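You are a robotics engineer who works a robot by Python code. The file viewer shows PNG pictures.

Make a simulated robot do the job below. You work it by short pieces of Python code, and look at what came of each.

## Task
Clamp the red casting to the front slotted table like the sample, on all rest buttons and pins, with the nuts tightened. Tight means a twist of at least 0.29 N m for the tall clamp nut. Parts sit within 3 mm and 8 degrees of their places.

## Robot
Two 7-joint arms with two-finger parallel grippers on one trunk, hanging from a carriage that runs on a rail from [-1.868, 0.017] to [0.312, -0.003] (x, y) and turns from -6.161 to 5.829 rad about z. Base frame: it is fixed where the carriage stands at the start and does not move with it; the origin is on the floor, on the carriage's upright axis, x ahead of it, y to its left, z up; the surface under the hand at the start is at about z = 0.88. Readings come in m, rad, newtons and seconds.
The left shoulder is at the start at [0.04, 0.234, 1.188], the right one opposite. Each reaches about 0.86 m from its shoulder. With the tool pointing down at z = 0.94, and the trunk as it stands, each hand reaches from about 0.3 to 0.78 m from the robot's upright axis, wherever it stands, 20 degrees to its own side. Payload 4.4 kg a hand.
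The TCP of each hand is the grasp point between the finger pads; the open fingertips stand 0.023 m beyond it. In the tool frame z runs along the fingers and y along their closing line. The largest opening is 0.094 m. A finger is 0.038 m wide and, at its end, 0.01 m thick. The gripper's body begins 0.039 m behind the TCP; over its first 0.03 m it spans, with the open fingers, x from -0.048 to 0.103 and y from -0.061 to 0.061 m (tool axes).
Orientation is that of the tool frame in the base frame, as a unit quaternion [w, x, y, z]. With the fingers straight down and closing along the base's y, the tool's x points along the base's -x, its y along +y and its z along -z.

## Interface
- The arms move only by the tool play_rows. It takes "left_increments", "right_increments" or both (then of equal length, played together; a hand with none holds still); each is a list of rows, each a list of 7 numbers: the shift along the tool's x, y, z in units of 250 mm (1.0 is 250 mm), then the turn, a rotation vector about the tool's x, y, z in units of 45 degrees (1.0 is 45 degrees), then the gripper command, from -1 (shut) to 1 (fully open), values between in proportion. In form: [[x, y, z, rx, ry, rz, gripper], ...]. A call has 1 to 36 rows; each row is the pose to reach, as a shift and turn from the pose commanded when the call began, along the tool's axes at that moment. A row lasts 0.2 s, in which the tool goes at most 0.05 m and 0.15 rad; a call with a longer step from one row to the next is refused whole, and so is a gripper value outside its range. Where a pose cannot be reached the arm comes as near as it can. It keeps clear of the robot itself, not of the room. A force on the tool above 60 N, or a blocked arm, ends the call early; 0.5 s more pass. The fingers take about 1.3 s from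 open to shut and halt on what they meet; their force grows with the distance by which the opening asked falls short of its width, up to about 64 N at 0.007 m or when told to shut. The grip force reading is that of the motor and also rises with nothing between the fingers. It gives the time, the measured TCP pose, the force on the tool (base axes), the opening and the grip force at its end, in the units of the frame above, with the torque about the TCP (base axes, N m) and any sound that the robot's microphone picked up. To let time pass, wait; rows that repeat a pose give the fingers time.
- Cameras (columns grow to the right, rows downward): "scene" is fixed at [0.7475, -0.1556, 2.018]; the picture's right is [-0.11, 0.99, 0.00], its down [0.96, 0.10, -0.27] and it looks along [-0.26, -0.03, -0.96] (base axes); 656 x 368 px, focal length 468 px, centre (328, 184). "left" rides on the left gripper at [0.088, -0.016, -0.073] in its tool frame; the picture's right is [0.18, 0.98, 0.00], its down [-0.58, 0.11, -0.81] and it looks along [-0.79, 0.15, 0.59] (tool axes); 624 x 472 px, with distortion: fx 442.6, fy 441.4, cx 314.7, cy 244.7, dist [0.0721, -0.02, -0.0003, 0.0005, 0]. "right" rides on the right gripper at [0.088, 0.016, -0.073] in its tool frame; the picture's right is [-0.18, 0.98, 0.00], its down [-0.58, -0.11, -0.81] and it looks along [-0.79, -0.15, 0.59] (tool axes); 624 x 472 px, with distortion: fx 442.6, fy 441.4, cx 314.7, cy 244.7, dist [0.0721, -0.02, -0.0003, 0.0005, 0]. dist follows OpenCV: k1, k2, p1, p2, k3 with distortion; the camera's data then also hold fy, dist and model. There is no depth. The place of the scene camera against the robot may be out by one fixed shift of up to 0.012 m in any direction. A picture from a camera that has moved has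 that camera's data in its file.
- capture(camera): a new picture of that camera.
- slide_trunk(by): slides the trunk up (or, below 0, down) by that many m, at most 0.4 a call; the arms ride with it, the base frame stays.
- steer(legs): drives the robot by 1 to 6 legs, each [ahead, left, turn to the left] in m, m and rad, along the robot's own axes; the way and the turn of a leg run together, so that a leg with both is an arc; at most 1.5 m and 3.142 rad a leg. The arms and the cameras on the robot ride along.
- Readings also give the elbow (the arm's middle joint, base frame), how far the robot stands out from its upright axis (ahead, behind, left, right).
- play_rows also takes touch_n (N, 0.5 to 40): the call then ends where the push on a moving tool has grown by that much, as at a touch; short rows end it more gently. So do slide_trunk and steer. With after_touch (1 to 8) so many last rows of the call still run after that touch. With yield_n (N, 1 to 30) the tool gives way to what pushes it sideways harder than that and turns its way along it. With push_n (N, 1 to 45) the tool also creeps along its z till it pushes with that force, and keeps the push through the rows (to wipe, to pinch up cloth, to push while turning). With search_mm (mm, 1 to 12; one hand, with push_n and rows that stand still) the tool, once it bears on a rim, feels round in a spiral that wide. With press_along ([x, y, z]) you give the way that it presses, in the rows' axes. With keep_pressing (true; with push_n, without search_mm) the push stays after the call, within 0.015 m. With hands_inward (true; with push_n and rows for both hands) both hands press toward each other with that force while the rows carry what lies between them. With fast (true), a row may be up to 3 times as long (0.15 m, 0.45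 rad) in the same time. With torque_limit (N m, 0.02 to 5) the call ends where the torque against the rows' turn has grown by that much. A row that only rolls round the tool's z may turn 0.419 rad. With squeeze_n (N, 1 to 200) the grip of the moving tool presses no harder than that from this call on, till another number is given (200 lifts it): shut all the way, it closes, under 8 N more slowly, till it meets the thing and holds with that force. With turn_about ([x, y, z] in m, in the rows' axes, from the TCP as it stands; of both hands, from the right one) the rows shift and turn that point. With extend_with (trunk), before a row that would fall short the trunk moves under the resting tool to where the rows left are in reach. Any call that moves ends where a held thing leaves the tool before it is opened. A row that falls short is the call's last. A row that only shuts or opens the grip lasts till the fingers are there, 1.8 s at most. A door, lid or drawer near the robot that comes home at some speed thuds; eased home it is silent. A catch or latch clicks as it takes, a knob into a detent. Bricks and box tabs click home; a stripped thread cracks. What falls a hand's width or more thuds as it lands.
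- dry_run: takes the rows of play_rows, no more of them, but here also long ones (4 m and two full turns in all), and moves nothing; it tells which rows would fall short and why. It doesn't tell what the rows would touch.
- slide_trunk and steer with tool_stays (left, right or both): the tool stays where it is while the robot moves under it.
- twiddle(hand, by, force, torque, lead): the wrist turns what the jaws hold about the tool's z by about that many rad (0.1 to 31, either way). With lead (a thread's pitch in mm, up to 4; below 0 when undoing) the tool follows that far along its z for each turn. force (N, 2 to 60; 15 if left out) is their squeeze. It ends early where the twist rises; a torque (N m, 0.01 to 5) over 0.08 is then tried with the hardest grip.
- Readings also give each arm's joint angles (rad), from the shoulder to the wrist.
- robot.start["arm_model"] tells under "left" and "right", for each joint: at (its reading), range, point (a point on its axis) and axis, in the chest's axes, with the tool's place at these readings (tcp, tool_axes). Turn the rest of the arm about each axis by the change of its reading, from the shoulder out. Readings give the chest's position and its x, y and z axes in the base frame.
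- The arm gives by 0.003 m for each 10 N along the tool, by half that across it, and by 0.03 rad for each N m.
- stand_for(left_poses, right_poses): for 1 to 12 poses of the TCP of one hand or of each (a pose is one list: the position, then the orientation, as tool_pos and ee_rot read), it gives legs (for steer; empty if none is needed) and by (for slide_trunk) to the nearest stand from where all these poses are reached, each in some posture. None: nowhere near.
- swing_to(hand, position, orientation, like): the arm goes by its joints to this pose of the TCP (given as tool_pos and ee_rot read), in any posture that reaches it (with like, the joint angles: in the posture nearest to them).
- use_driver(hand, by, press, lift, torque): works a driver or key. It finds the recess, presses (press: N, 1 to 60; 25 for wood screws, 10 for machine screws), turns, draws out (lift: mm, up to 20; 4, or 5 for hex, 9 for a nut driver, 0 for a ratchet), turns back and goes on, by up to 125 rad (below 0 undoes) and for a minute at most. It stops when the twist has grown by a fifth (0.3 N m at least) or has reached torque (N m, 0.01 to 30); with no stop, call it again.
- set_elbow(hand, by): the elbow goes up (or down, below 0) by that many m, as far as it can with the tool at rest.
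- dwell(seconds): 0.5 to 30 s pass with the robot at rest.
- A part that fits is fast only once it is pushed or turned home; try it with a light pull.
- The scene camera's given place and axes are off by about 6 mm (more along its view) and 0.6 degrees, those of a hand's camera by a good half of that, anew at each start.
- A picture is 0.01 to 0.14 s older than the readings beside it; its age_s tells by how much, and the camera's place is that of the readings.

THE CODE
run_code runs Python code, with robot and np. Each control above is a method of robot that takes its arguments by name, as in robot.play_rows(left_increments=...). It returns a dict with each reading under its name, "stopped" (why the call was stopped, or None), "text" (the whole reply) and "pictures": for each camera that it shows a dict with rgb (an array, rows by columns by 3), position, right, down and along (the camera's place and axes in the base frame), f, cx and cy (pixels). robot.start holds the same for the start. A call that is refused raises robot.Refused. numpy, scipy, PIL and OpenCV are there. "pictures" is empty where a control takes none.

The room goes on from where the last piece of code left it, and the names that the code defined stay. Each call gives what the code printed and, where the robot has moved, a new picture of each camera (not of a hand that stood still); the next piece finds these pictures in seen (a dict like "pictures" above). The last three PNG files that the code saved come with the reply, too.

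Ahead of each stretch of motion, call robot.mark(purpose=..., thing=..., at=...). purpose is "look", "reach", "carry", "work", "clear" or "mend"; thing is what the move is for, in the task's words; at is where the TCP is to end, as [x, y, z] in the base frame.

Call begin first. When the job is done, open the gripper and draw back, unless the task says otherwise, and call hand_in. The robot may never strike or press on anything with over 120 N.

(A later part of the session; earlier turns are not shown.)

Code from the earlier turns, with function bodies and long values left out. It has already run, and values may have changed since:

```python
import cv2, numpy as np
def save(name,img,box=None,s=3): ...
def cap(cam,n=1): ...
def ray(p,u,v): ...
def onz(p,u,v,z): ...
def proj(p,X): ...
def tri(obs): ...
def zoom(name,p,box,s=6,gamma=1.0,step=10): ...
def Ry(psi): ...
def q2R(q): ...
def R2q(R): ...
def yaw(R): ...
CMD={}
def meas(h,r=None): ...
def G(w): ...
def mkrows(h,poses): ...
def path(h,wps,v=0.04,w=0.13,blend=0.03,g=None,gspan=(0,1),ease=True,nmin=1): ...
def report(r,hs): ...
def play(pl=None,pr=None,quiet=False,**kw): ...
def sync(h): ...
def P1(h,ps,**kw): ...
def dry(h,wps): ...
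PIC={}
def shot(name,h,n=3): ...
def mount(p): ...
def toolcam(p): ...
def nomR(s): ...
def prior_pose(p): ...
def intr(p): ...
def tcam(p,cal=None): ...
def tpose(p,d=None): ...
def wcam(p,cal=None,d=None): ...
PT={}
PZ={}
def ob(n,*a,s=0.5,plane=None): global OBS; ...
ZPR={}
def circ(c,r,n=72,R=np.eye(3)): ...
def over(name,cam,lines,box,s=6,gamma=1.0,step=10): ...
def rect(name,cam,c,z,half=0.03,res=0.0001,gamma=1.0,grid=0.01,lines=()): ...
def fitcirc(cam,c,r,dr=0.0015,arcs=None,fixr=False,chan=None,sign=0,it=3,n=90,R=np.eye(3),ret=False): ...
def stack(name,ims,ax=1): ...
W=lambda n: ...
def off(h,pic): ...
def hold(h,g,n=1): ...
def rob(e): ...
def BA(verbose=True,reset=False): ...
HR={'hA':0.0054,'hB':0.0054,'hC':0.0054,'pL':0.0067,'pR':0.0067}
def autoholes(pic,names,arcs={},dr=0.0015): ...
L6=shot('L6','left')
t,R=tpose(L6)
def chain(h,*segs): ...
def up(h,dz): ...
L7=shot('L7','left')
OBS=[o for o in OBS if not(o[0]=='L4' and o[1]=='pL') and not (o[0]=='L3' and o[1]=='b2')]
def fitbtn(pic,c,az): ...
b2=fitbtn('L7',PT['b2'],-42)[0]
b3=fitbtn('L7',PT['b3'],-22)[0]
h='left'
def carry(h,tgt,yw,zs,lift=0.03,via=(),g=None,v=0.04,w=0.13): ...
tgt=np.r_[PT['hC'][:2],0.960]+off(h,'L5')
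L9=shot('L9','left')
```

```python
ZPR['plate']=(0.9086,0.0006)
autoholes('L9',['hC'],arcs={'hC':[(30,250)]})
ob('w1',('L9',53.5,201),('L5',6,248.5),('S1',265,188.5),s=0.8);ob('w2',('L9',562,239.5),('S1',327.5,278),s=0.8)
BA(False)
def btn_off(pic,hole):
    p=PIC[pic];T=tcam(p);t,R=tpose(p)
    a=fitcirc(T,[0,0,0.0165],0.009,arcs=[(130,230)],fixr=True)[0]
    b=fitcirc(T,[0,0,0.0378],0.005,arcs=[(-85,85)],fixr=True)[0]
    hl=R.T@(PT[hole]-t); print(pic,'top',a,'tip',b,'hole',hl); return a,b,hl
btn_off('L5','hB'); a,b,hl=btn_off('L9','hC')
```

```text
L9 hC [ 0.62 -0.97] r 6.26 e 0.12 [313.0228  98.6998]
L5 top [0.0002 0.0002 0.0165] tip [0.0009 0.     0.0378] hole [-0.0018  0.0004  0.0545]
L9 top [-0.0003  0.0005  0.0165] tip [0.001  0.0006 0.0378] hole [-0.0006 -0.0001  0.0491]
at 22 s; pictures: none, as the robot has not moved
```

```python
ob('hC',('L9',312.3,96.3)); BA(False)
a,b,hl=btn_off('L9','hC')
t,R=tpose(L9)
d=R@np.r_[hl[0]-a[0],hl[1]-b[1],0]; print(d); c=CMD['left']['p']+d
dz=hl[2]-0.0232+0.0025
ps=path('left',[(c+[0,0,-0.007],None),(c+[0,0,-dz],None)],v=0.005,ease=False,blend=0)
r=play(ps,touch_n=8)
```

```text
L9 top [-0.0003  0.0005  0.0165] tip [0.001  0.0006 0.0378] hole [ 0.     -0.0004  0.0495]
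[-0.0009 -0.0004  0.    ]
left pos [ 0.4884 -0.1871  0.9457] yaw -52.0 tilt [-0.05 -0.1 ] err_mm [ 1.5 -0.6 15.1] F [-0.2, 0.1, 0.4] T [0.02, 0.05, 0.0] gap 0.0166 gf 38.0
t 23.0 stopped: stopped in row 5 (left hand): the force on the tool changed by as much as was asked; the commanded pose now lies on the row's line, as far along as the tool got | left joints allow a turn about the tool's z of: [3.491, -2.618] / stopped in row 5 (left hand): the force on the tool changed by as much as was asked; the commanded pose now lies on the row's line, as far along as the tool got
at 23 s; pictures: scene, left
```

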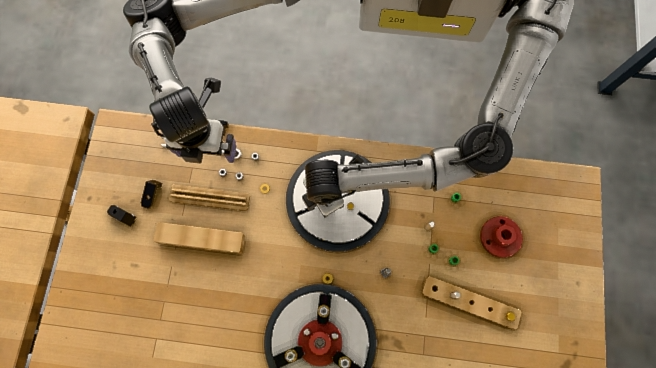

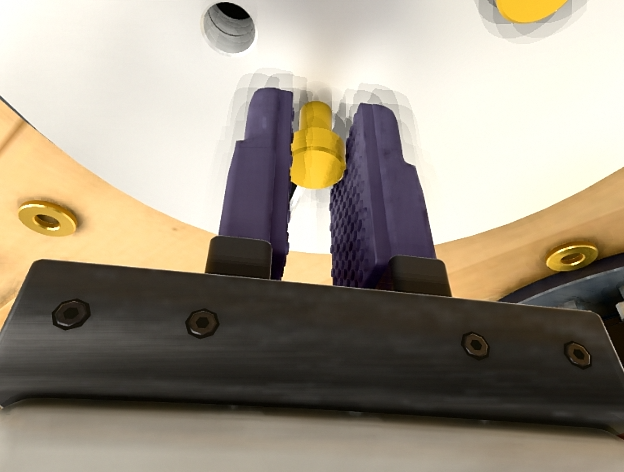

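```python
L10=shot('L10','left')
autoholes('L10',['pR'])
ob('w1',('L10',47.5,218),s=1);ob('w2',('L10',572.5,257),s=1)
BA(False)
a,b,hl=btn_off('L10','hC')
stack('a.png',[over(None,W('L10'),[circ(PT['hC'],0.0052),circ(PT['hC'],0.0062)],(280,80,350,200),8,1.5),zoom(None,L10,(280,80,350,200),8,1.5),zoom(None,L9,(280,70,350,190),8,1.5)])
```

```text
L10 pR [ 1.4  -0.09] r 6.62 e 0.03 [228.9996  28.4744]
L10 top [-0.0002  0.0003  0.0165] tip [0.002  0.0003 0.0378] hole [-0.      0.0008  0.0373]
at 23 s; pictures: a.png
```

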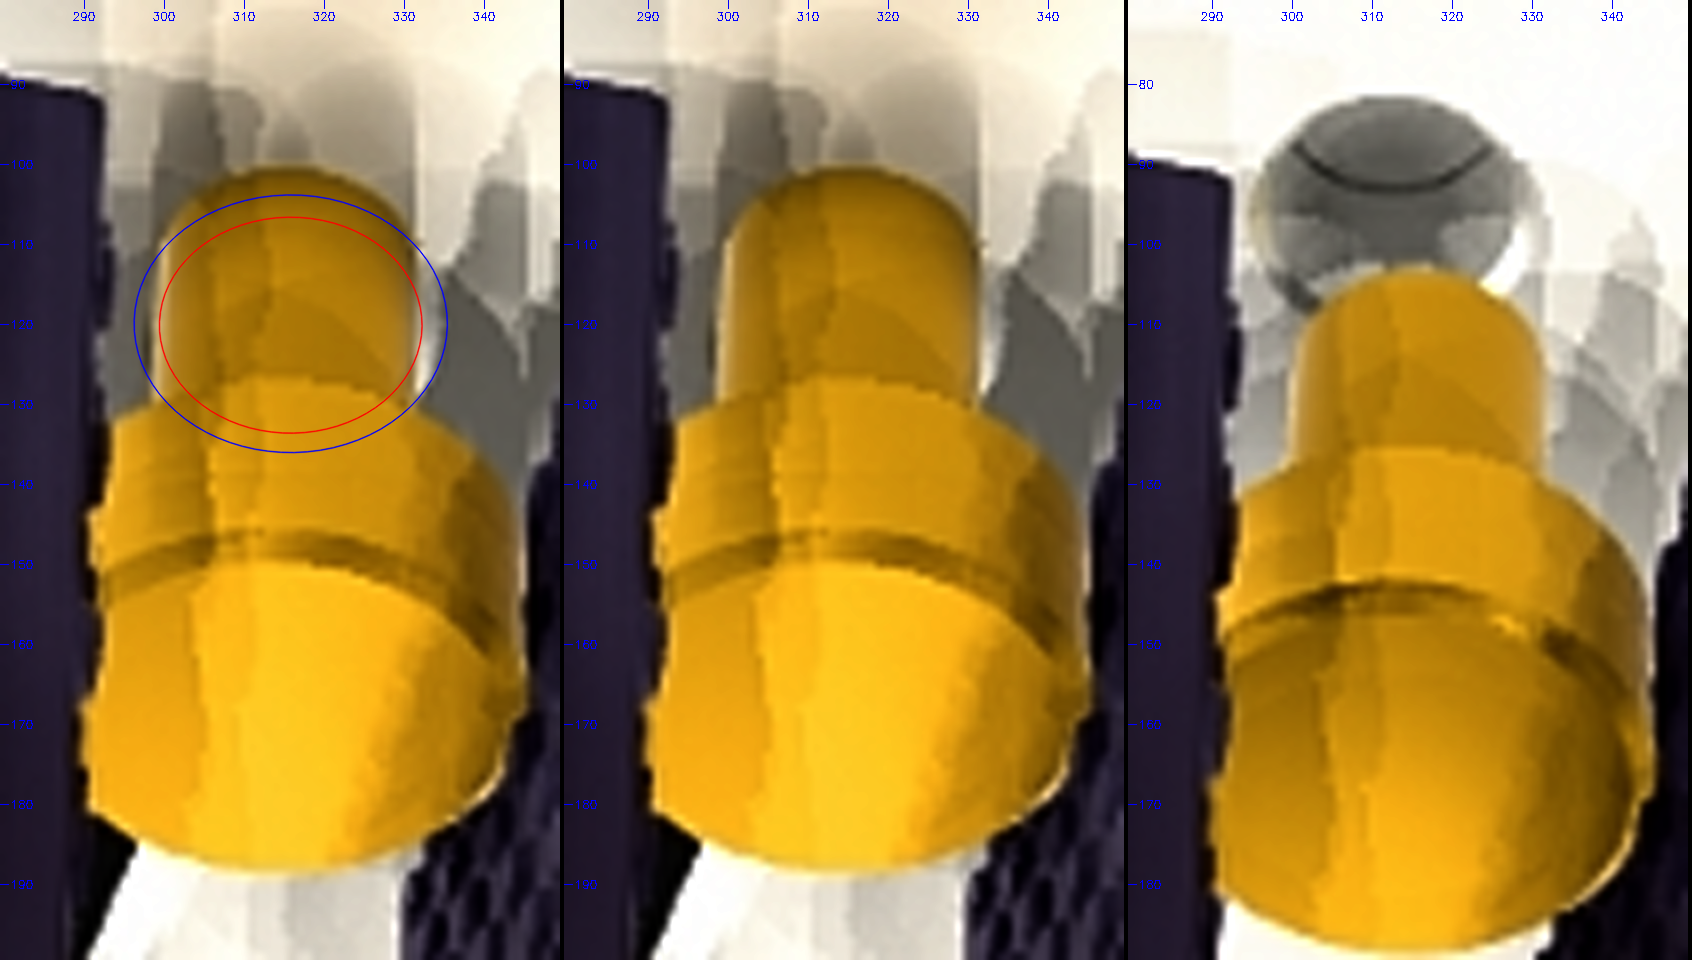

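```python
robot.mark(purpose='mend',thing='second rest button',at=[0.489,-0.188,0.932])
t,R=tpose(L10)
d=R@np.array([-0.0019,0.0004,0]); c=CMD['left']['p']+d; Rc=CMD['left']['R']
ps=[(c+[0,0,0.0008],Rc,-1),(c+[0,0,0.0004],Rc,-1)]+[(c+[0,0,-z],Rc,-1) for z in(0.002,0.005,0.009,0.013,0.0165)]
r=play(ps,touch_n=10)
L11=shot('L11','left')
zoom('a.png',L11,(270,80,370,200),8,1.5)
```

```text
left pos [ 0.4895 -0.1881  0.9323] yaw -52.0 tilt [ 0.16 -0.2 ] err_mm [-0.4  0.3  3.1] F [1.1, -0.8, 5.8] T [-0.02, -0.04, -0.01] gap 0.0166 gf 37.6
t 24.7 stopped: None | left joints allow a turn about the tool's z of: [3.316, -2.618]
at 25 s; pictures: scene, left, a.png
```

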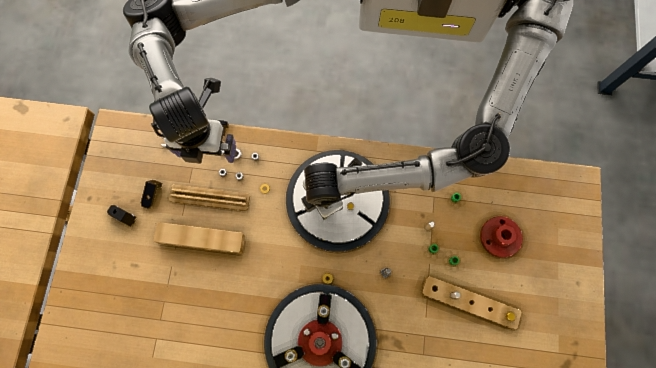

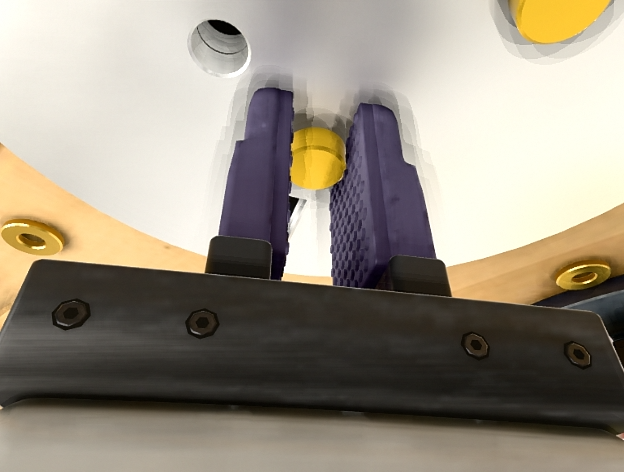

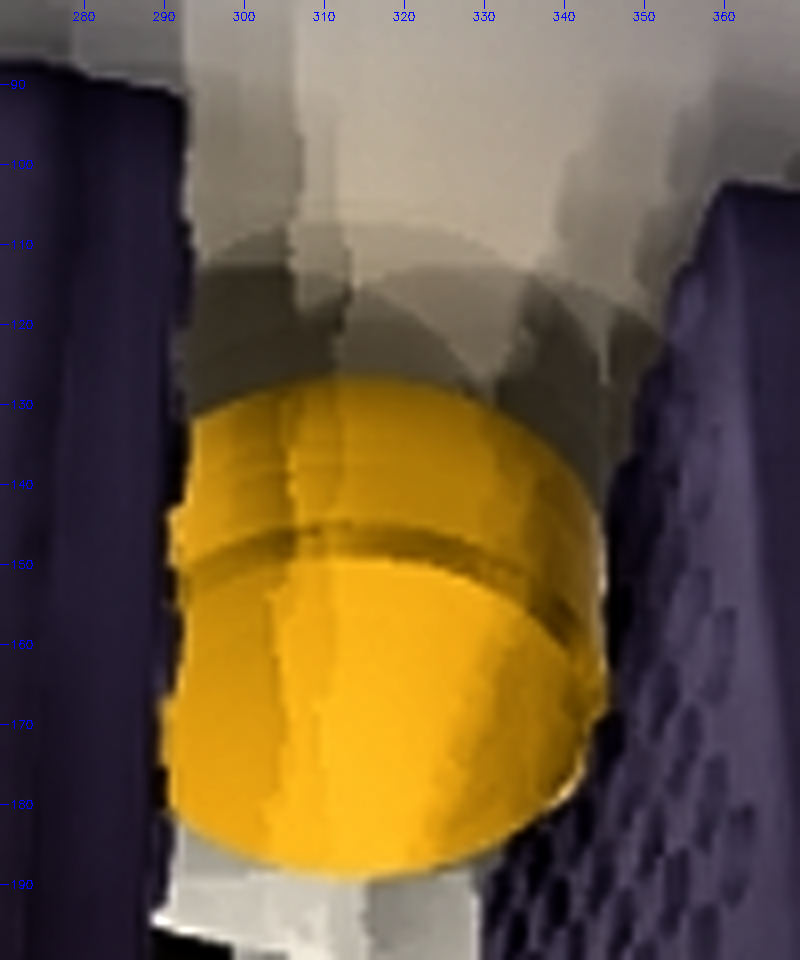

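```python
h='left'
def release(h,w,dz=0.03,relax=0.0015):
    return play_h(h,chain(h,lambda:[(up(h,relax),CMD[h]['R'],G(w))],lambda:path(h,[(up(h,dz),None)],v=0.02,ease=False)),quiet=True)
play_h=P1
robot.mark(purpose='clear',thing='second rest button',at=[0.488,-0.187,0.965])
release(h,0.030)
robot.mark(purpose='reach',thing='third rest button',at=[0.7056,0.2724,0.926])
r=play(path(h,[((0.52,-0.11,1.005),-52),((0.69,0.245,1.0),-52),((0.7050,0.2722,0.955),-52)],g=G(0.030),blend=0.05))
L12=shot('L12','left')
b3=fitbtn('L12',PT['b3'],-42); print(b3,PT['b3'],off(h,'L12'))
over('a.png',W('L12'),[circ(b3[0],0.009)],(0,0,624,280),2.5,step=20)
```

```text
left pos [0.7052 0.2714 0.9559] yaw -52.1 tilt [0.1  0.21] err_mm [ 0.2 -0.8  0.9] F [-0.4, -0.2, -0.6] T [0.03, -0.01, -0.01] gap 0.0305 gf 0.0
t 29.4 stopped: None | left joints allow a turn about the tool's z of: [2.443, -3.491]
(array([0.7059, 0.271 , 0.9092]), 0.009, np.float64(0.00013093078046926693)) [0.7059 0.2722 0.9084] [-0.0001  0.0003 -0.001 ]
at 29 s; pictures: scene, left, a.png
```

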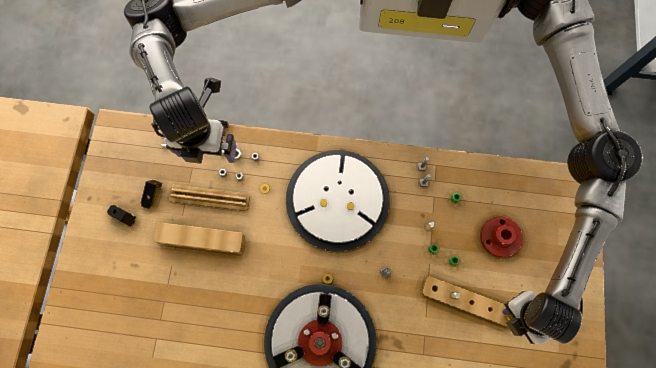

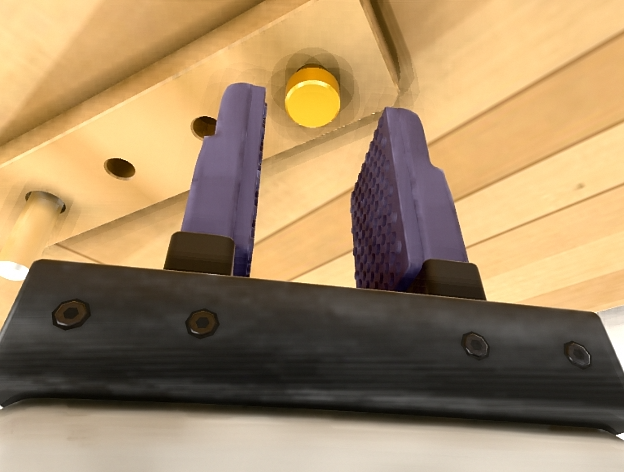

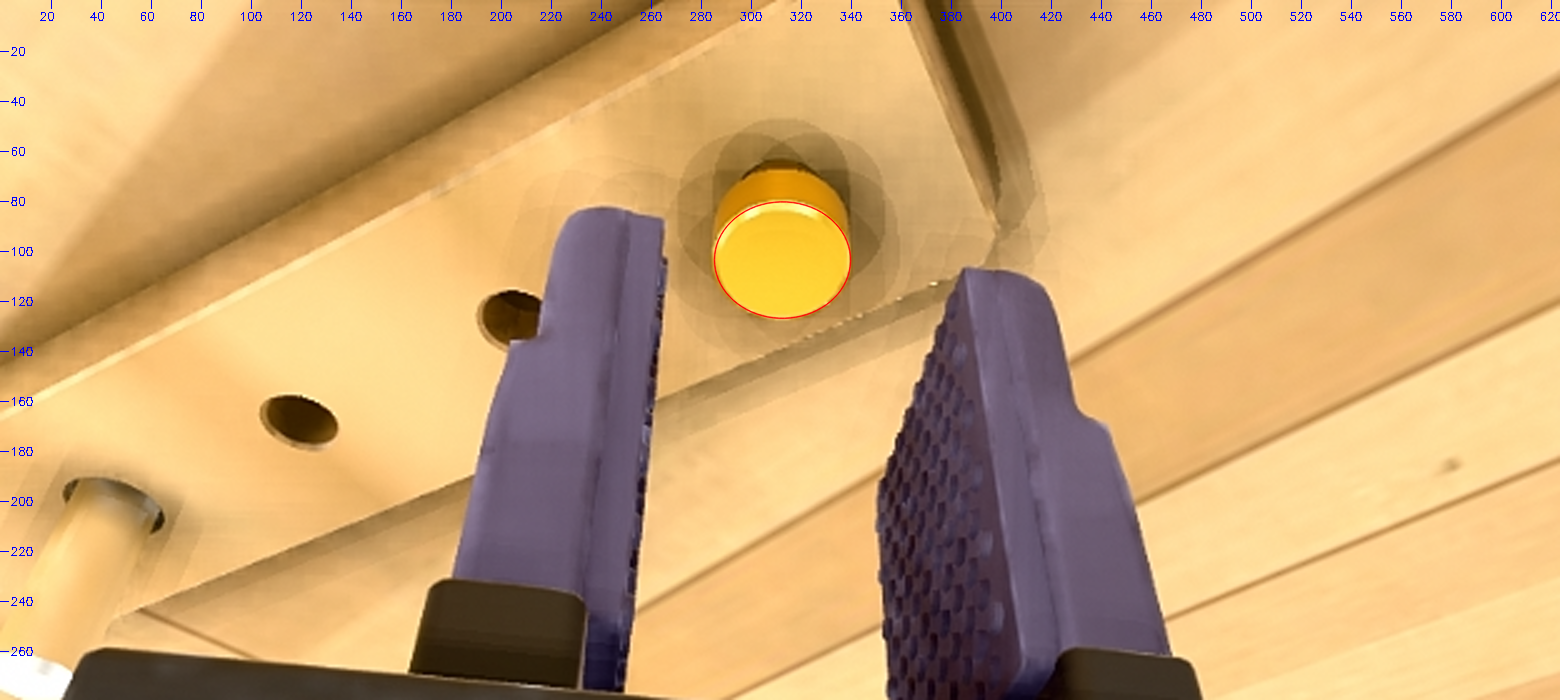

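```python
h='left'
tgt=np.r_[b3[0][:2],0.9260]+off(h,'L12')
r=play(chain(h,lambda:path(h,[(tgt,None)],v=0.015,g=G(0.026)),lambda:hold(h,-1)),squeeze_n=40)
assert 0.015<r['left_finger_gap']<0.018
robot.mark(purpose='carry',thing='third rest button',at=[0.432,-0.153,0.932])
tgt=np.r_[PT['hA'][:2]+[0.0006,-0.0008],0.958]+off(h,'L12')
r=play(carry(h,tgt,-52,1.005))
L13=shot('L13','left')
print({k:proj(W('L13'),PT[k]) for k in('hA','hB','hC','pL','pR')})
zoom('a.png',L13,(0,0,624,280),2.5,step=20)
zoom('b.png',L13,(270,70,360,200),8,1.5)
```

```text
left pos [0.7056 0.2715 0.9262] yaw -52.1 tilt [0.05 0.1 ] err_mm [-0.2  0.2  1.2] F [-1.3, -0.2, 0.0] T [0.01, -0.02, -0.01] gap 0.0168 gf 37.6
t 31.1 stopped: None | left joints allow a turn about the tool's z of: [2.443, -3.491]
left pos [ 0.4318 -0.154   0.9572] yaw -52.1 tilt [0.05 0.1 ] err_mm [-0.6 -0.1  0.2] F [-0.7, 0.3, 0.4] T [0.04, -0.02, 0.01] gap 0.0168 gf 38.1
t 35.1 stopped: None | left joints allow a turn about the tool's z of: [3.665, -2.443]
{'hA': array([315.4897,  98.8488]), 'hB': array([484.2453, 147.2569]), 'hC': array([342.5234, 222.2435]), 'pL': array([429.6189,  83.4719]), 'pR': array([288.848 , 176.0997])}
at 35 s; pictures: scene, left, a.png, b.png
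```

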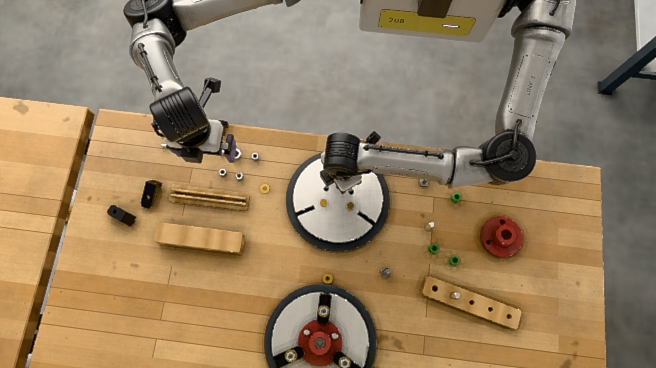

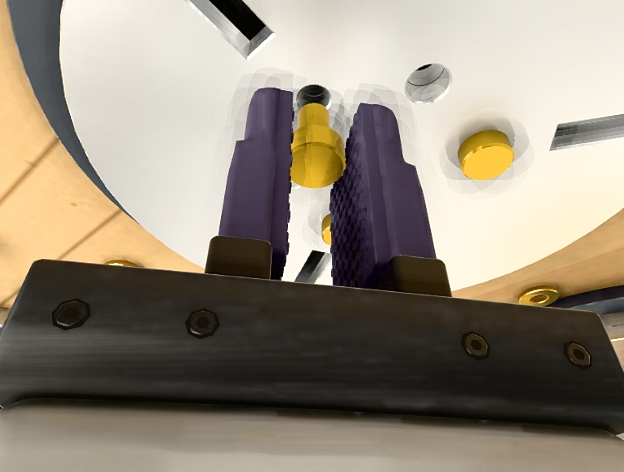

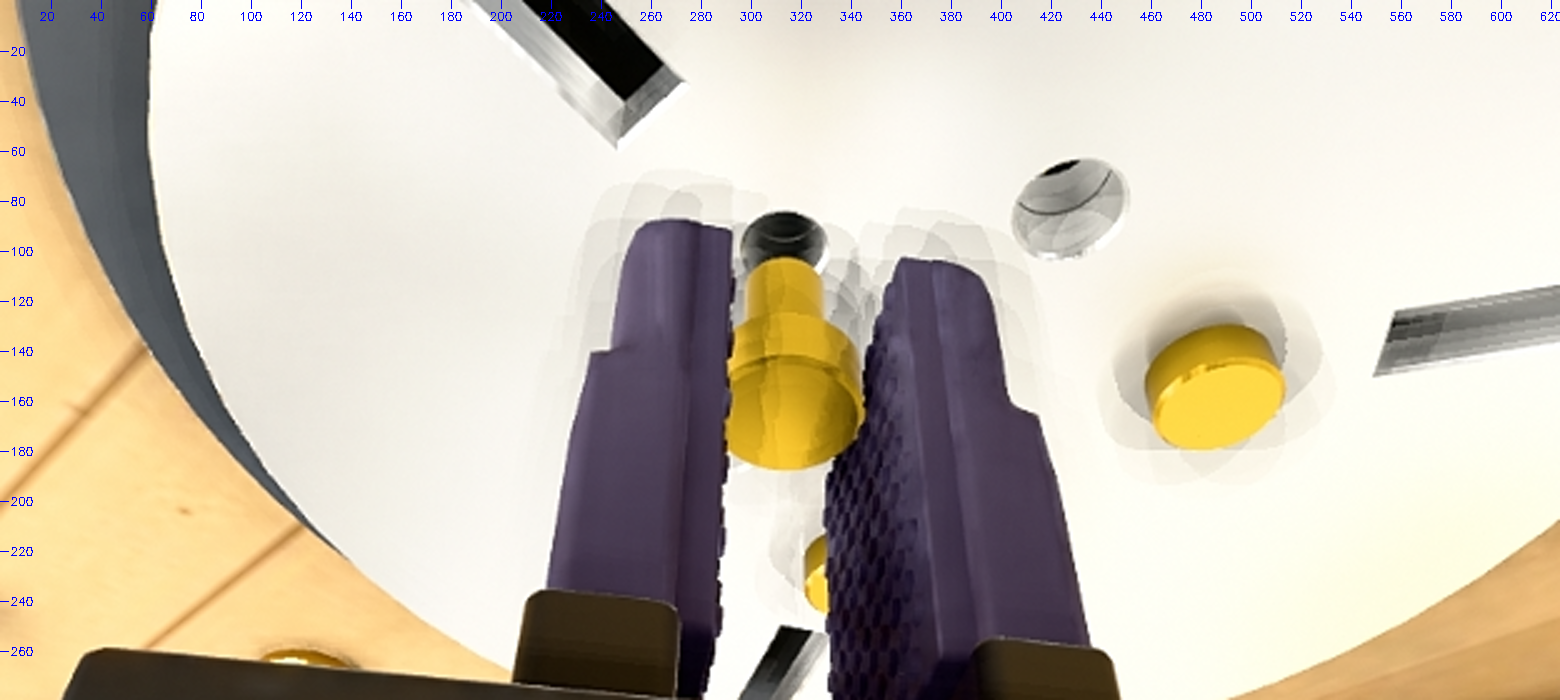

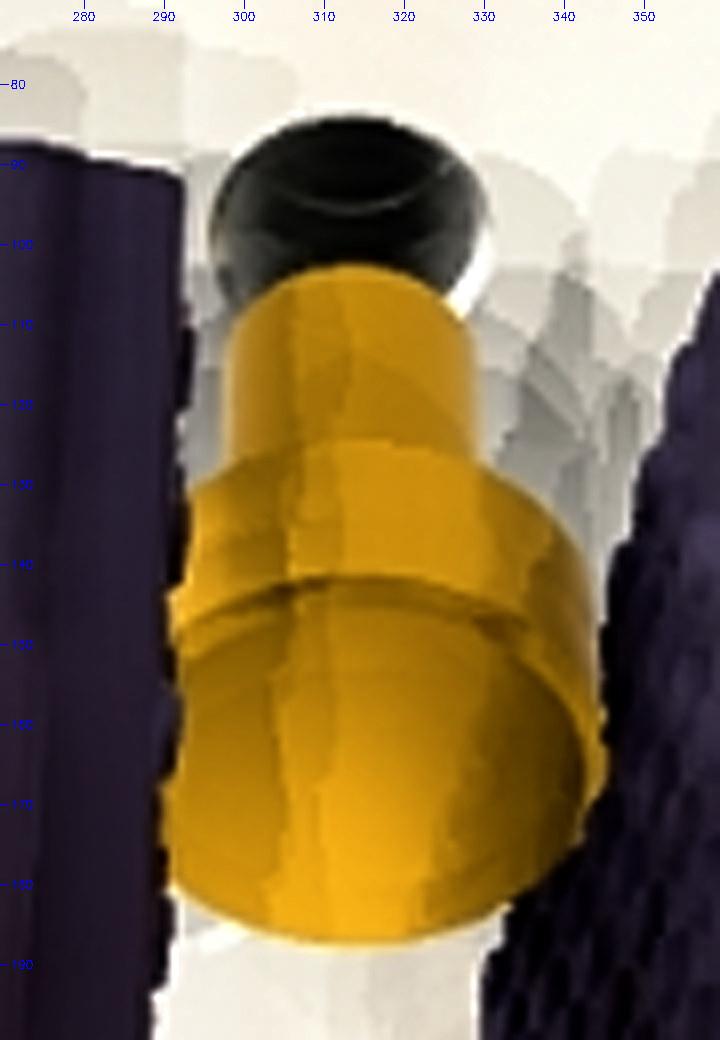

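```python
autoholes('L13',['pL'])
ob('hA',('L13',313.3,98.0)); ob('sB1',('L13',557.3,123.5))
BA(False)
a,b,hl=btn_off('L13','hA')
t,R=tpose(L13)
d=R@np.r_[hl[0]-b[0]+0.0002,hl[1]-b[1],0]; print(d); c=CMD['left']['p']+d
dz=hl[2]-0.0232+0.0025
ps=path('left',[(c+[0,0,-0.005],None),(c+[0,0,-dz],None)],v=0.005,ease=False,blend=0)
r=play(ps,touch_n=10)
```

```text
L13 pL [-0.73 -0.54] r 6.75 e 0.13 [426.9466  82.9788]
L13 top [0.0001 0.0002 0.0165] tip [ 0.0011 -0.0003  0.0378] hole [-0.0001 -0.      0.0485]
[ 0.0008 -0.0006 -0.    ]
left pos [ 0.4339 -0.1544  0.932 ] yaw -52.1 tilt [0. 0.] err_mm [0.7 0.1 2.8] F [-1.9, 2.5, 5.4] T [-0.09, 0.07, 0.01] gap 0.0168 gf 38.4
t 36.6 stopped: None | left joints allow a turn about the tool's z of: [3.665, -2.618]
at 37 s; pictures: scene, left
```

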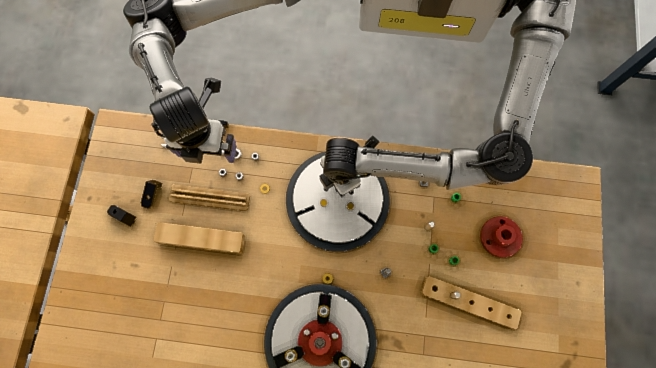

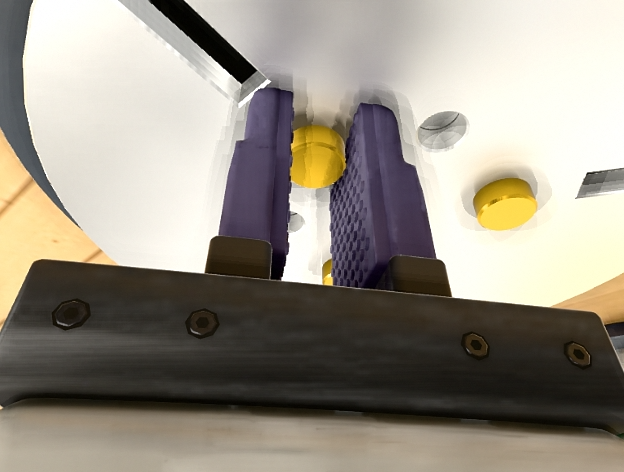

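```python
h='left'
ob('pinA',('S1',431,223.8),('L0',395.5,3.5),s=1); BA(False); print(PT['pinA'],PT['pinB'],onz(W('S1'),427.3,227.3,0.881))
robot.mark(purpose='clear',thing='third rest button',at=[0.433,-0.154,0.965])
release(h,0.030)
robot.mark(purpose='reach',thing='first pin',at=[PT['pinA'][0],PT['pinA'][1],0.94])
pa=PT['pinA']
r=play(path(h,[((0.45,-0.11,1.005),-52),((pa[0]-0.004,pa[1]-0.01,1.0),-52),((pa[0],pa[1],0.975),-52)],g=G(0.032),blend=0.04))
L14=shot('L14','left'); S2=shot('S2','scene',4)
over('a.png',W('L14'),[circ(pa,0.006),circ(np.r_[pa[:2],0.881],0.006)],(0,0,624,280),2.5,step=20)
zoom('b.png',L14,(260,0,370,150),7,1.5)
```

```text
[0.514  0.0758 0.9263] [0.672  0.1409 0.9336] [0.5145 0.0755 0.881 ]
left pos [0.5141 0.0767 0.9751] yaw -52.1 tilt [ 0.1  -0.05] err_mm [0.1 0.9 0.1] F [0.1, -0.3, 0.5] T [0.03, 0.01, 0.02] gap 0.0322 gf 0.1
t 40.0 stopped: None | left joints allow a turn about the tool's z of: [3.316, -2.618]
at 40 s; pictures: scene, left, a.png, b.png
```

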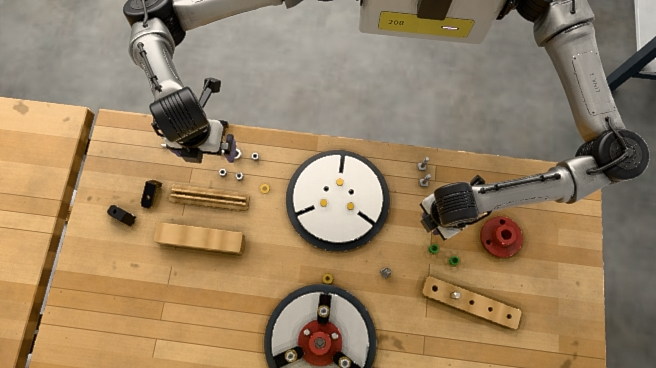

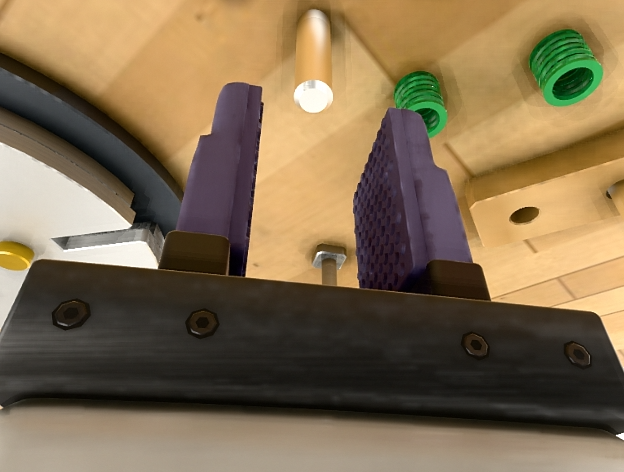

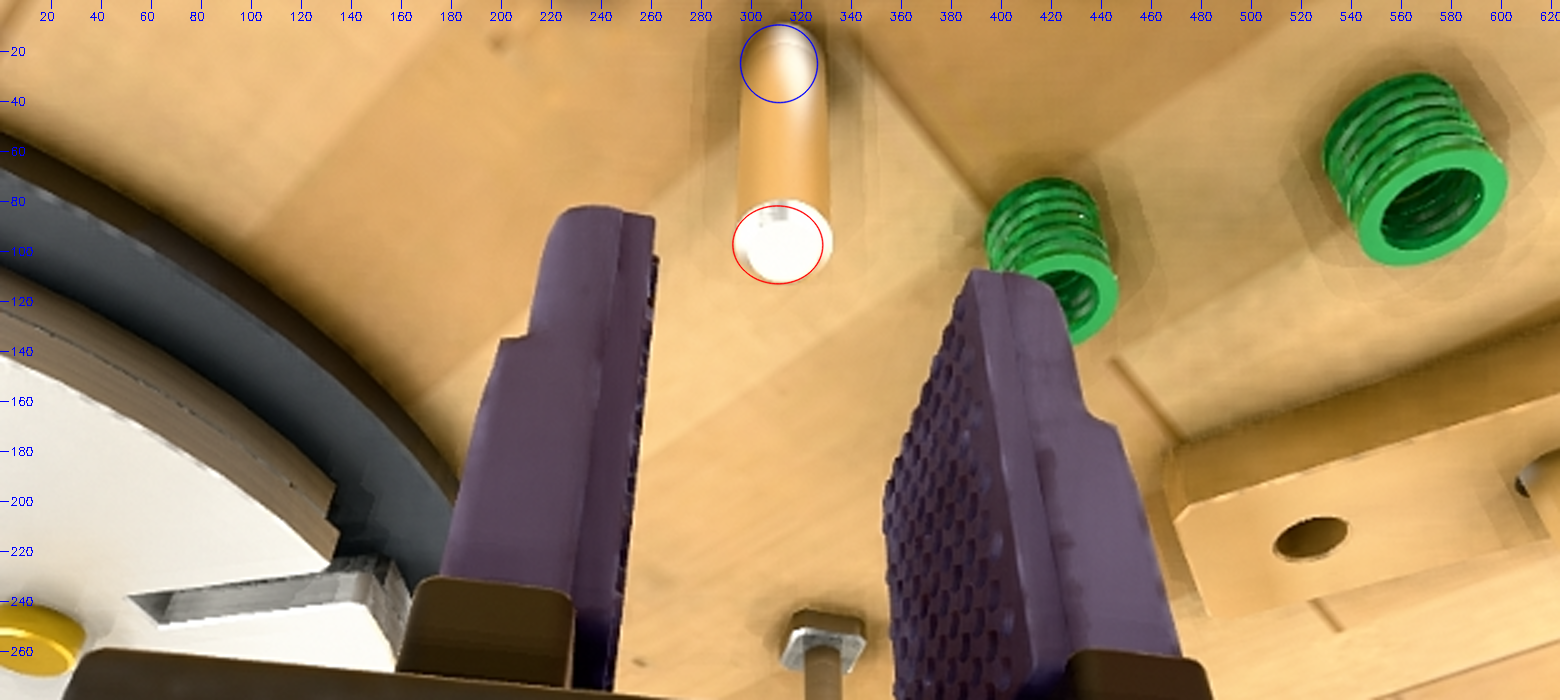

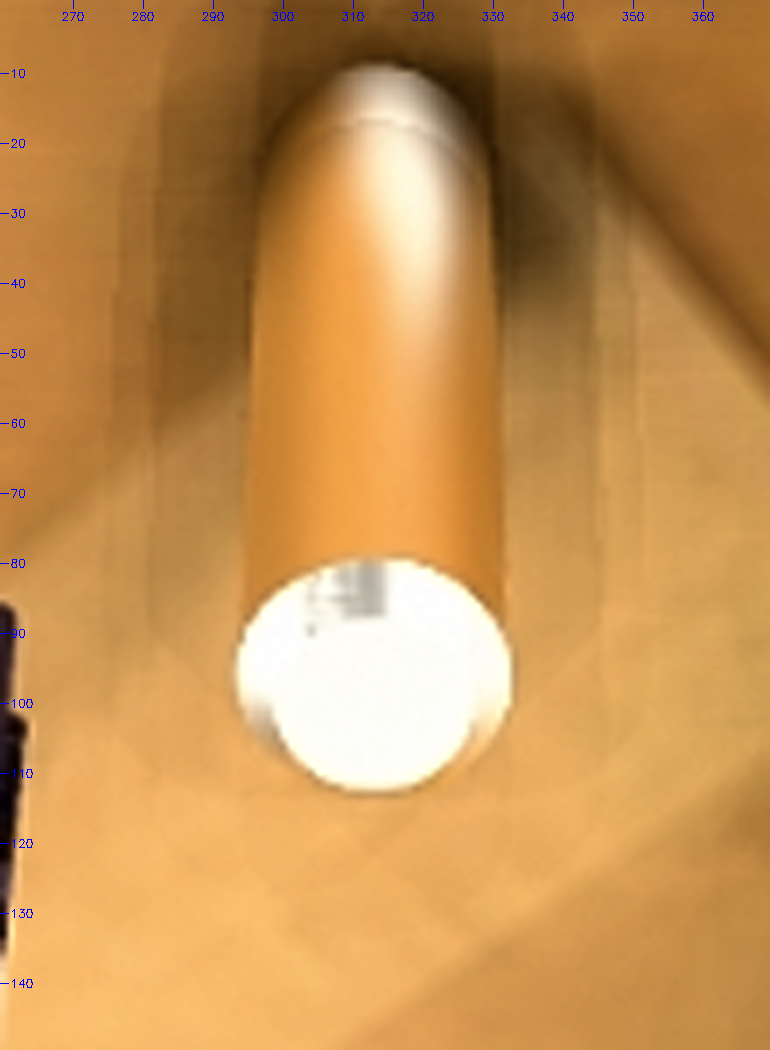

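```python
ob('rh',('L14',524,214.7)); ob('sp3',('L14',255.5,264.5),s=1)
OBS=[o for o in OBS if o[1]!='pinA']
BA(False); w=W('L14'); zt=PZ['table']; print(PZ)
cb=fitcirc(w,np.r_[pa[:2],zt+0.0003],0.0065,arcs=[(60,220)],fixr=True); print(cb)
for z in(0.924,0.925,0.926,0.927,0.928): print(z,fitcirc(w,np.r_[pa[:2],z],0.0065,arcs=[(40,240)],sign=-1))
for z in(0.929,0.931,0.933): print('B',z,fitcirc(W('L7'),np.r_[PT['pinB'][:2],z],0.0065,arcs=[(40,260)],sign=-1),fitcirc(W('L1'),np.r_[PT['pinB'][:2],z],0.0065,arcs=[(60,270)],sign=-1))
stack('a.png',[zoom(None,L7,(60,145,150,255),7,1.5),zoom(None,L14,(0,130,200,280),5,0.7)])
```

```text
{'table': np.float64(0.8807642159119325), 'plate': np.float64(0.9083879411159677)}
(array([0.5141, 0.0754, 0.8811]), 0.0065, np.float64(6.205239934143963e-05))
0.924 (array([0.5149, 0.0748, 0.924 ]), np.float64(0.006654694651844279), np.float64(3.182094262315109e-05))
0.925 (array([0.5144, 0.0753, 0.925 ]), np.float64(0.006603287613667749), np.float64(3.161167788097094e-05))
0.926 (array([0.5138, 0.0758, 0.926 ]), np.float64(0.00655188686056685), np.float64(3.139024274296555e-05))
0.927 (array([0.5133, 0.0763, 0.927 ]), np.float64(0.006500479864435859), np.float64(3.117332944149471e-05))
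0.928 (array([0.5128, 0.0767, 0.928 ]), np.float64(0.006449068338508844), np.float64(3.096132739140818e-05))
B 0.929 (array([0.6741, 0.1396, 0.929 ]), np.float64(0.007672597500647267), np.float64(0.0002706511141337582)) (array([0.6723, 0.1408, 0.929 ]), np.float64(0.006617029239986706), np.float64(0.00025272988611757356))
B 0.931 (array([0.6728, 0.1393, 0.931 ]), np.float64(0.007453069554115428), np.float64(0.0004280226160750635)) (array([0.6743, 0.1403, 0.931 ]), np.float64(0.006667155873230421), np.float64(8.933632928142003e-05))
B 0.933 (array([0.6722, 0.1399, 0.933 ]), np.float64(0.006651518596574067), np.float64(7.329432359372973e-05)) (array([0.6727, 0.1408, 0.933 ]), np.float64(0.006596073443470769), np.float64(8.956277988500863e-05))
at 40 s; pictures: a.png
```

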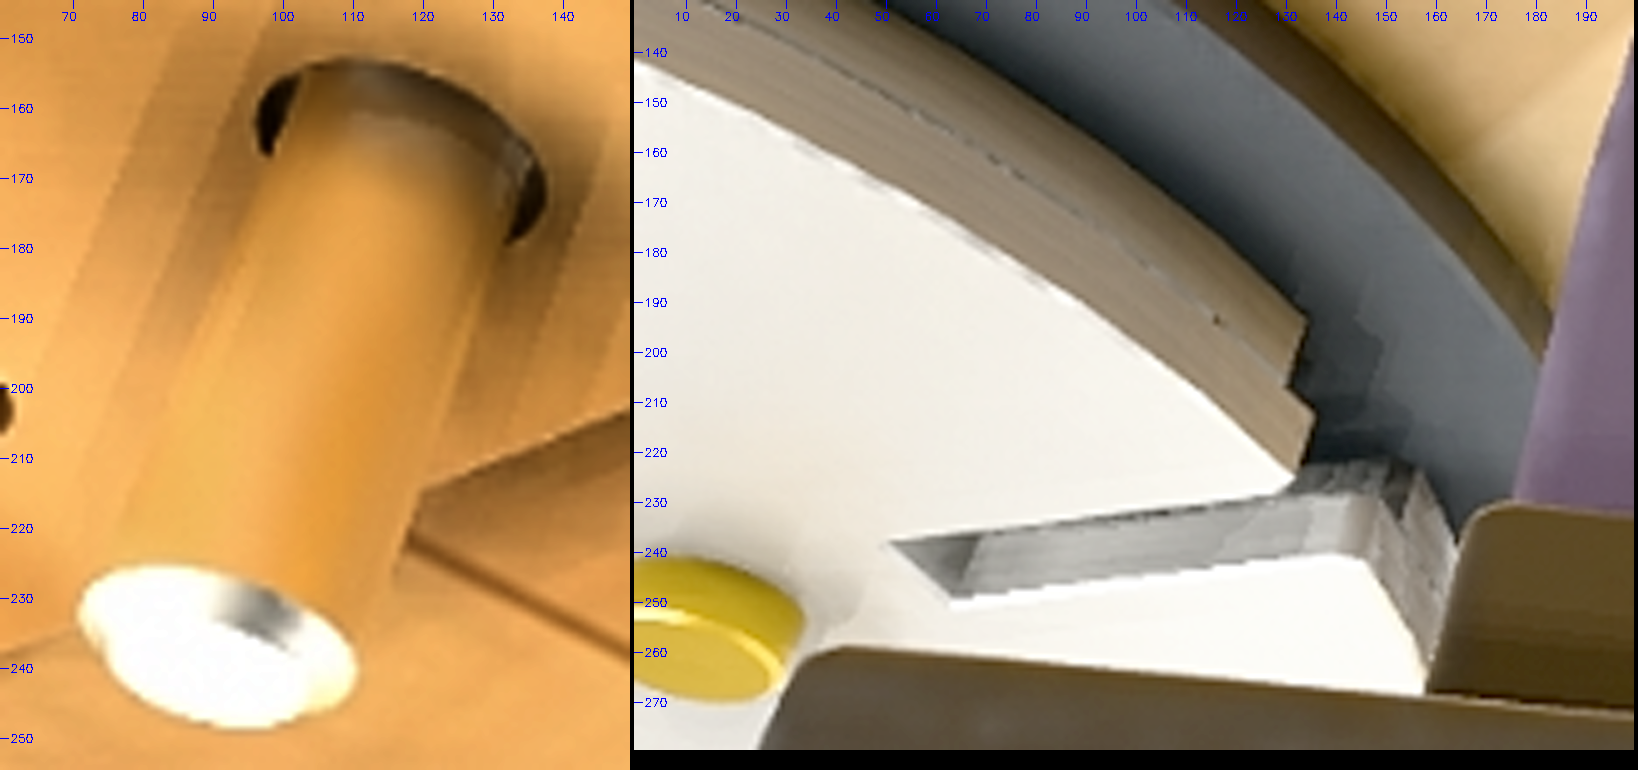

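```python
h='left'
tgt=np.array([0.5142,0.0754,0.9333])+off(h,'L14')
r=play(chain(h,lambda:path(h,[(tgt,None)],v=0.018,g=G(0.024)),lambda:hold(h,-1)),squeeze_n=50)
L15=shot('L15','left')
assert 0.010<r['left_finger_gap']<0.0135
robot.mark(purpose='carry',thing='first pin',at=[0.451,-0.184,0.943])
tgt=np.r_[PT['pR'][:2]+[0.0003,-0.0003],0.9085+0.0525+0.014]+off(h,'L14')
r=play(carry(h,tgt,-52,0.995))
L16=shot('L16','left')
print({k:proj(W('L16'),PT[k]) for k in('hA','hB','hC','pL','pR')})
zoom('a.png',L16,(0,0,624,280),2.5,step=20)
stack('b.png',[zoom(None,L16,(270,30,360,210),6,1.5),zoom(None,L15,(270,30,360,210),6,1.5)])
```

```text
left pos [0.5136 0.0752 0.9348] yaw -52.1 tilt [-0.05 -0.1 ] err_mm [-1.1  0.3  2.2] F [0.3, -0.3, 0.8] T [0.02, -0.01, 0.02] gap 0.011 gf 47.8
t 42.0 stopped: None | left joints allow a turn about the tool's z of: [3.316, -2.618]
left pos [ 0.4519 -0.186   0.9747] yaw -52.1 tilt [-0.05 -0.1 ] err_mm [-0.4 -0.3  0.4] F [0.7, 0.0, -0.7] T [0.0, -0.02, -0.03] gap 0.011 gf 48.0
t 44.6 stopped: None | left joints allow a turn about the tool's z of: [3.491, -2.443]
{'hA': array([352.3971, -54.2285]), 'hB': array([542.3267,  19.5129]), 'hC': array([371.2348, 130.4129]), 'pL': array([488.9221, -79.4761]), 'pR': array([315.0408,  63.9188])}
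at 45 s; pictures: scene, left, a.png, b.png
```

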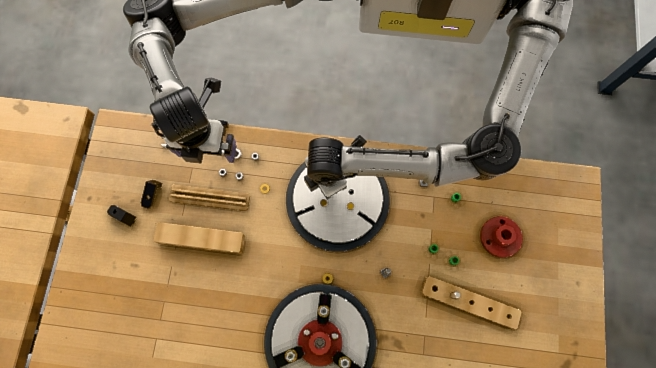

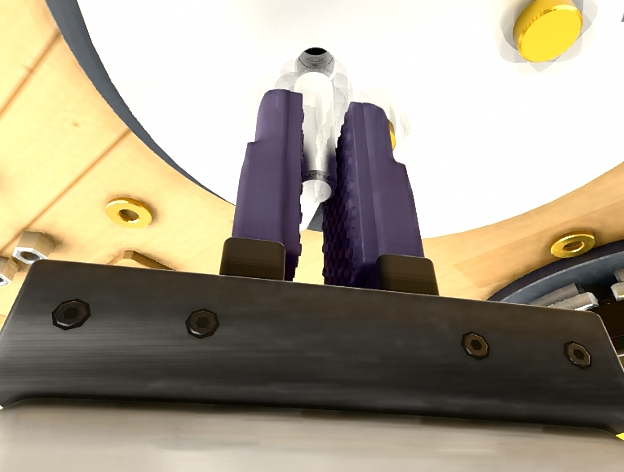

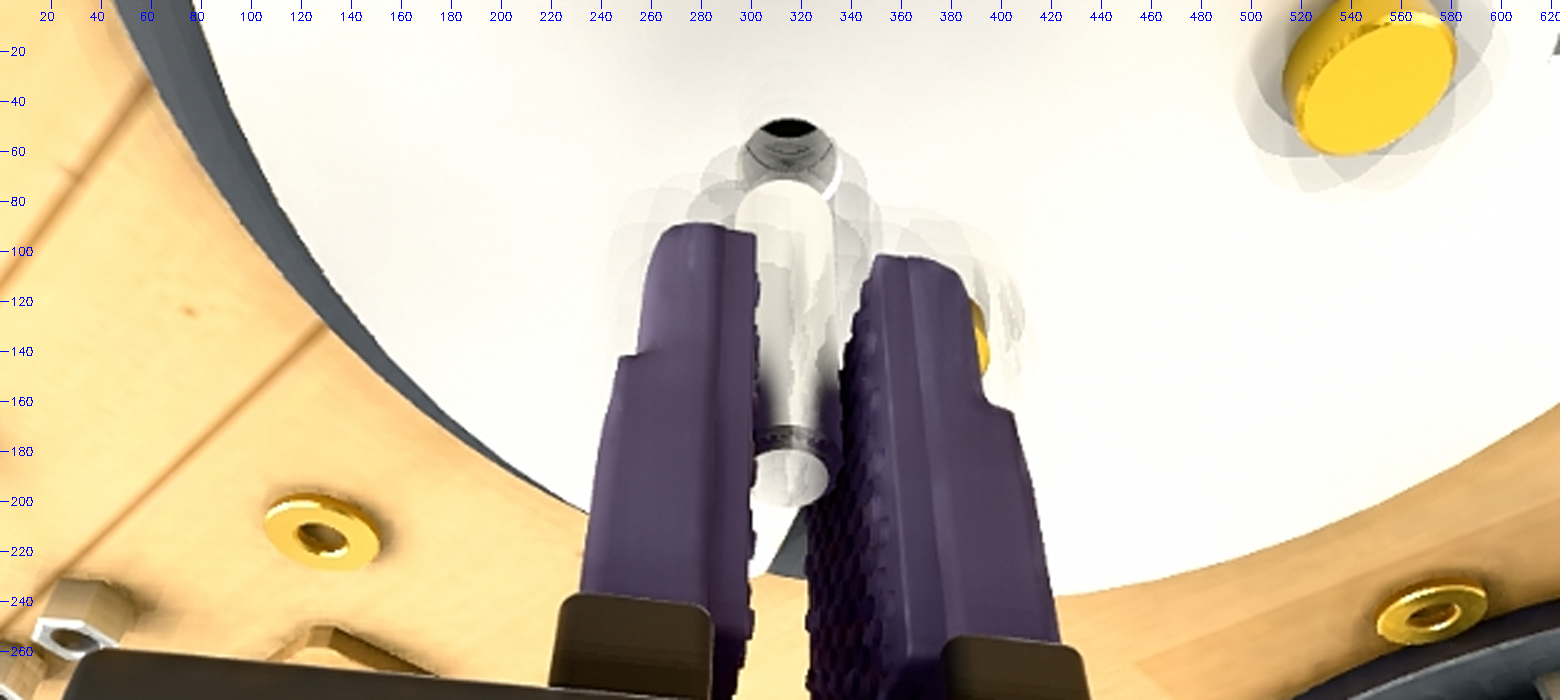

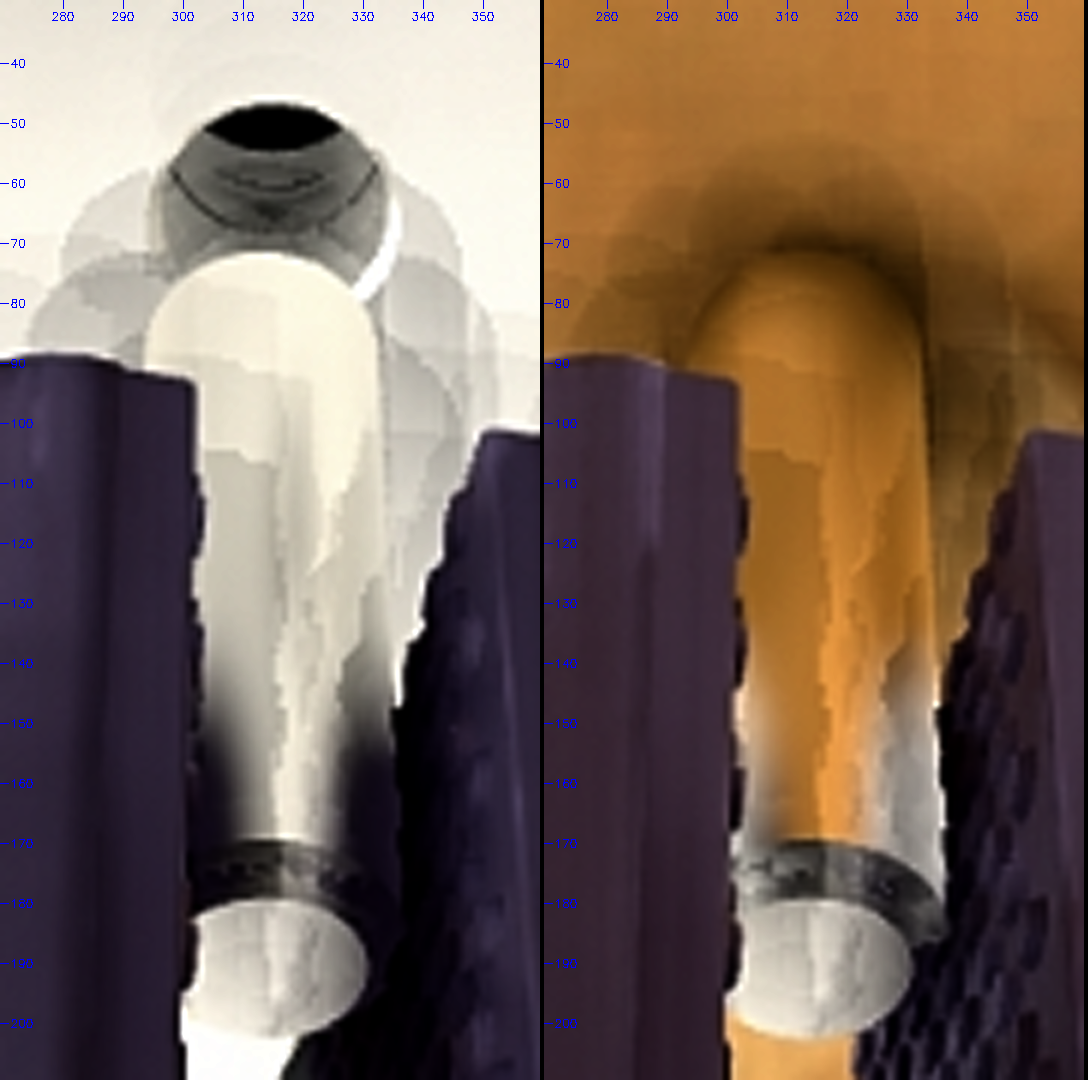

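```python
c,rr,e=fitcirc(W('L16'),PT['pR'],0.0070,arcs=[(70,210)],fixr=True,sign=1); print(c,proj(W('L16'),c))
ob('pR',('L16',315.0,64.0)); ob('w1',('L16',128.5,213.5),s=1); ob('w2',('L16',572.5,246),s=1)
BA(False)
def pin_off(pic,hole,zs):
    p=PIC[pic];T=tcam(p);t,R=tpose(p)
    for z in zs:
        b=fitcirc(T,[0,0,z],0.0065,arcs=[(-75,75)],fixr=True); a=fitcirc(T,[0,0,z-0.0442],0.0065,arcs=[(-45,45)],fixr=True,sign=1)
        print(z,'top',a[0],'tip',b[0],round(a[2]*1e3,2),round(b[2]*1e3,2))
    hl=R.T@(PT[hole]-t); print('hole',hl); return hl
hl=pin_off('L16','pR',(0.052,0.053,0.054)); print(tpose(L15)[0])
```

```text
[ 0.4522 -0.1855  0.9084] [315.1269  66.3449]
0.052 top [0.0007 0.0001 0.0078] tip [ 0.0009 -0.0003  0.052 ] 0.07 0.02
0.053 top [-0.0002  0.0003  0.0088] tip [ 0.0002 -0.0002  0.053 ] 0.07 0.02
0.054 top [-0.0012  0.0004  0.0098] tip [-0.0004 -0.      0.054 ] 0.08 0.03
hole [0.0013 0.0003 0.0659]
[0.5136 0.0748 0.9342]
at 45 s; pictures: none, as the robot has not moved
```

```python
t,R=tpose(L16)
d=R@np.r_[0.0005,0.0005,0]; c=CMD['left']['p']+d
ps=path('left',[(c+[0,0,-0.006],None),(c+[0,0,-0.0345],None)],v=0.005,ease=False,blend=0)
r=play(ps,touch_n=10)
```

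```text
left pos [ 0.4517 -0.1865  0.9434] yaw -52.2 tilt [ 0.1  -0.05] err_mm [-0.7 -1.5  3.6] F [-0.3, 0.7, -0.1] T [0.0, 0.02, -0.01] gap 0.011 gf 48.0
t 46.8 stopped: stopped in row 7 (left hand): the force on the tool changed by as much as was asked; the commanded pose now lies on the row's line, as far along as the tool got | left joints allow a turn about the tool's z of: [3.491, -2.443] / stopped in row 7 (left hand): the force on the tool changed by as much as was asked; the commanded pose now lies on the row's line, as far along as the tool got
at 47 s; pictures: scene, left
```

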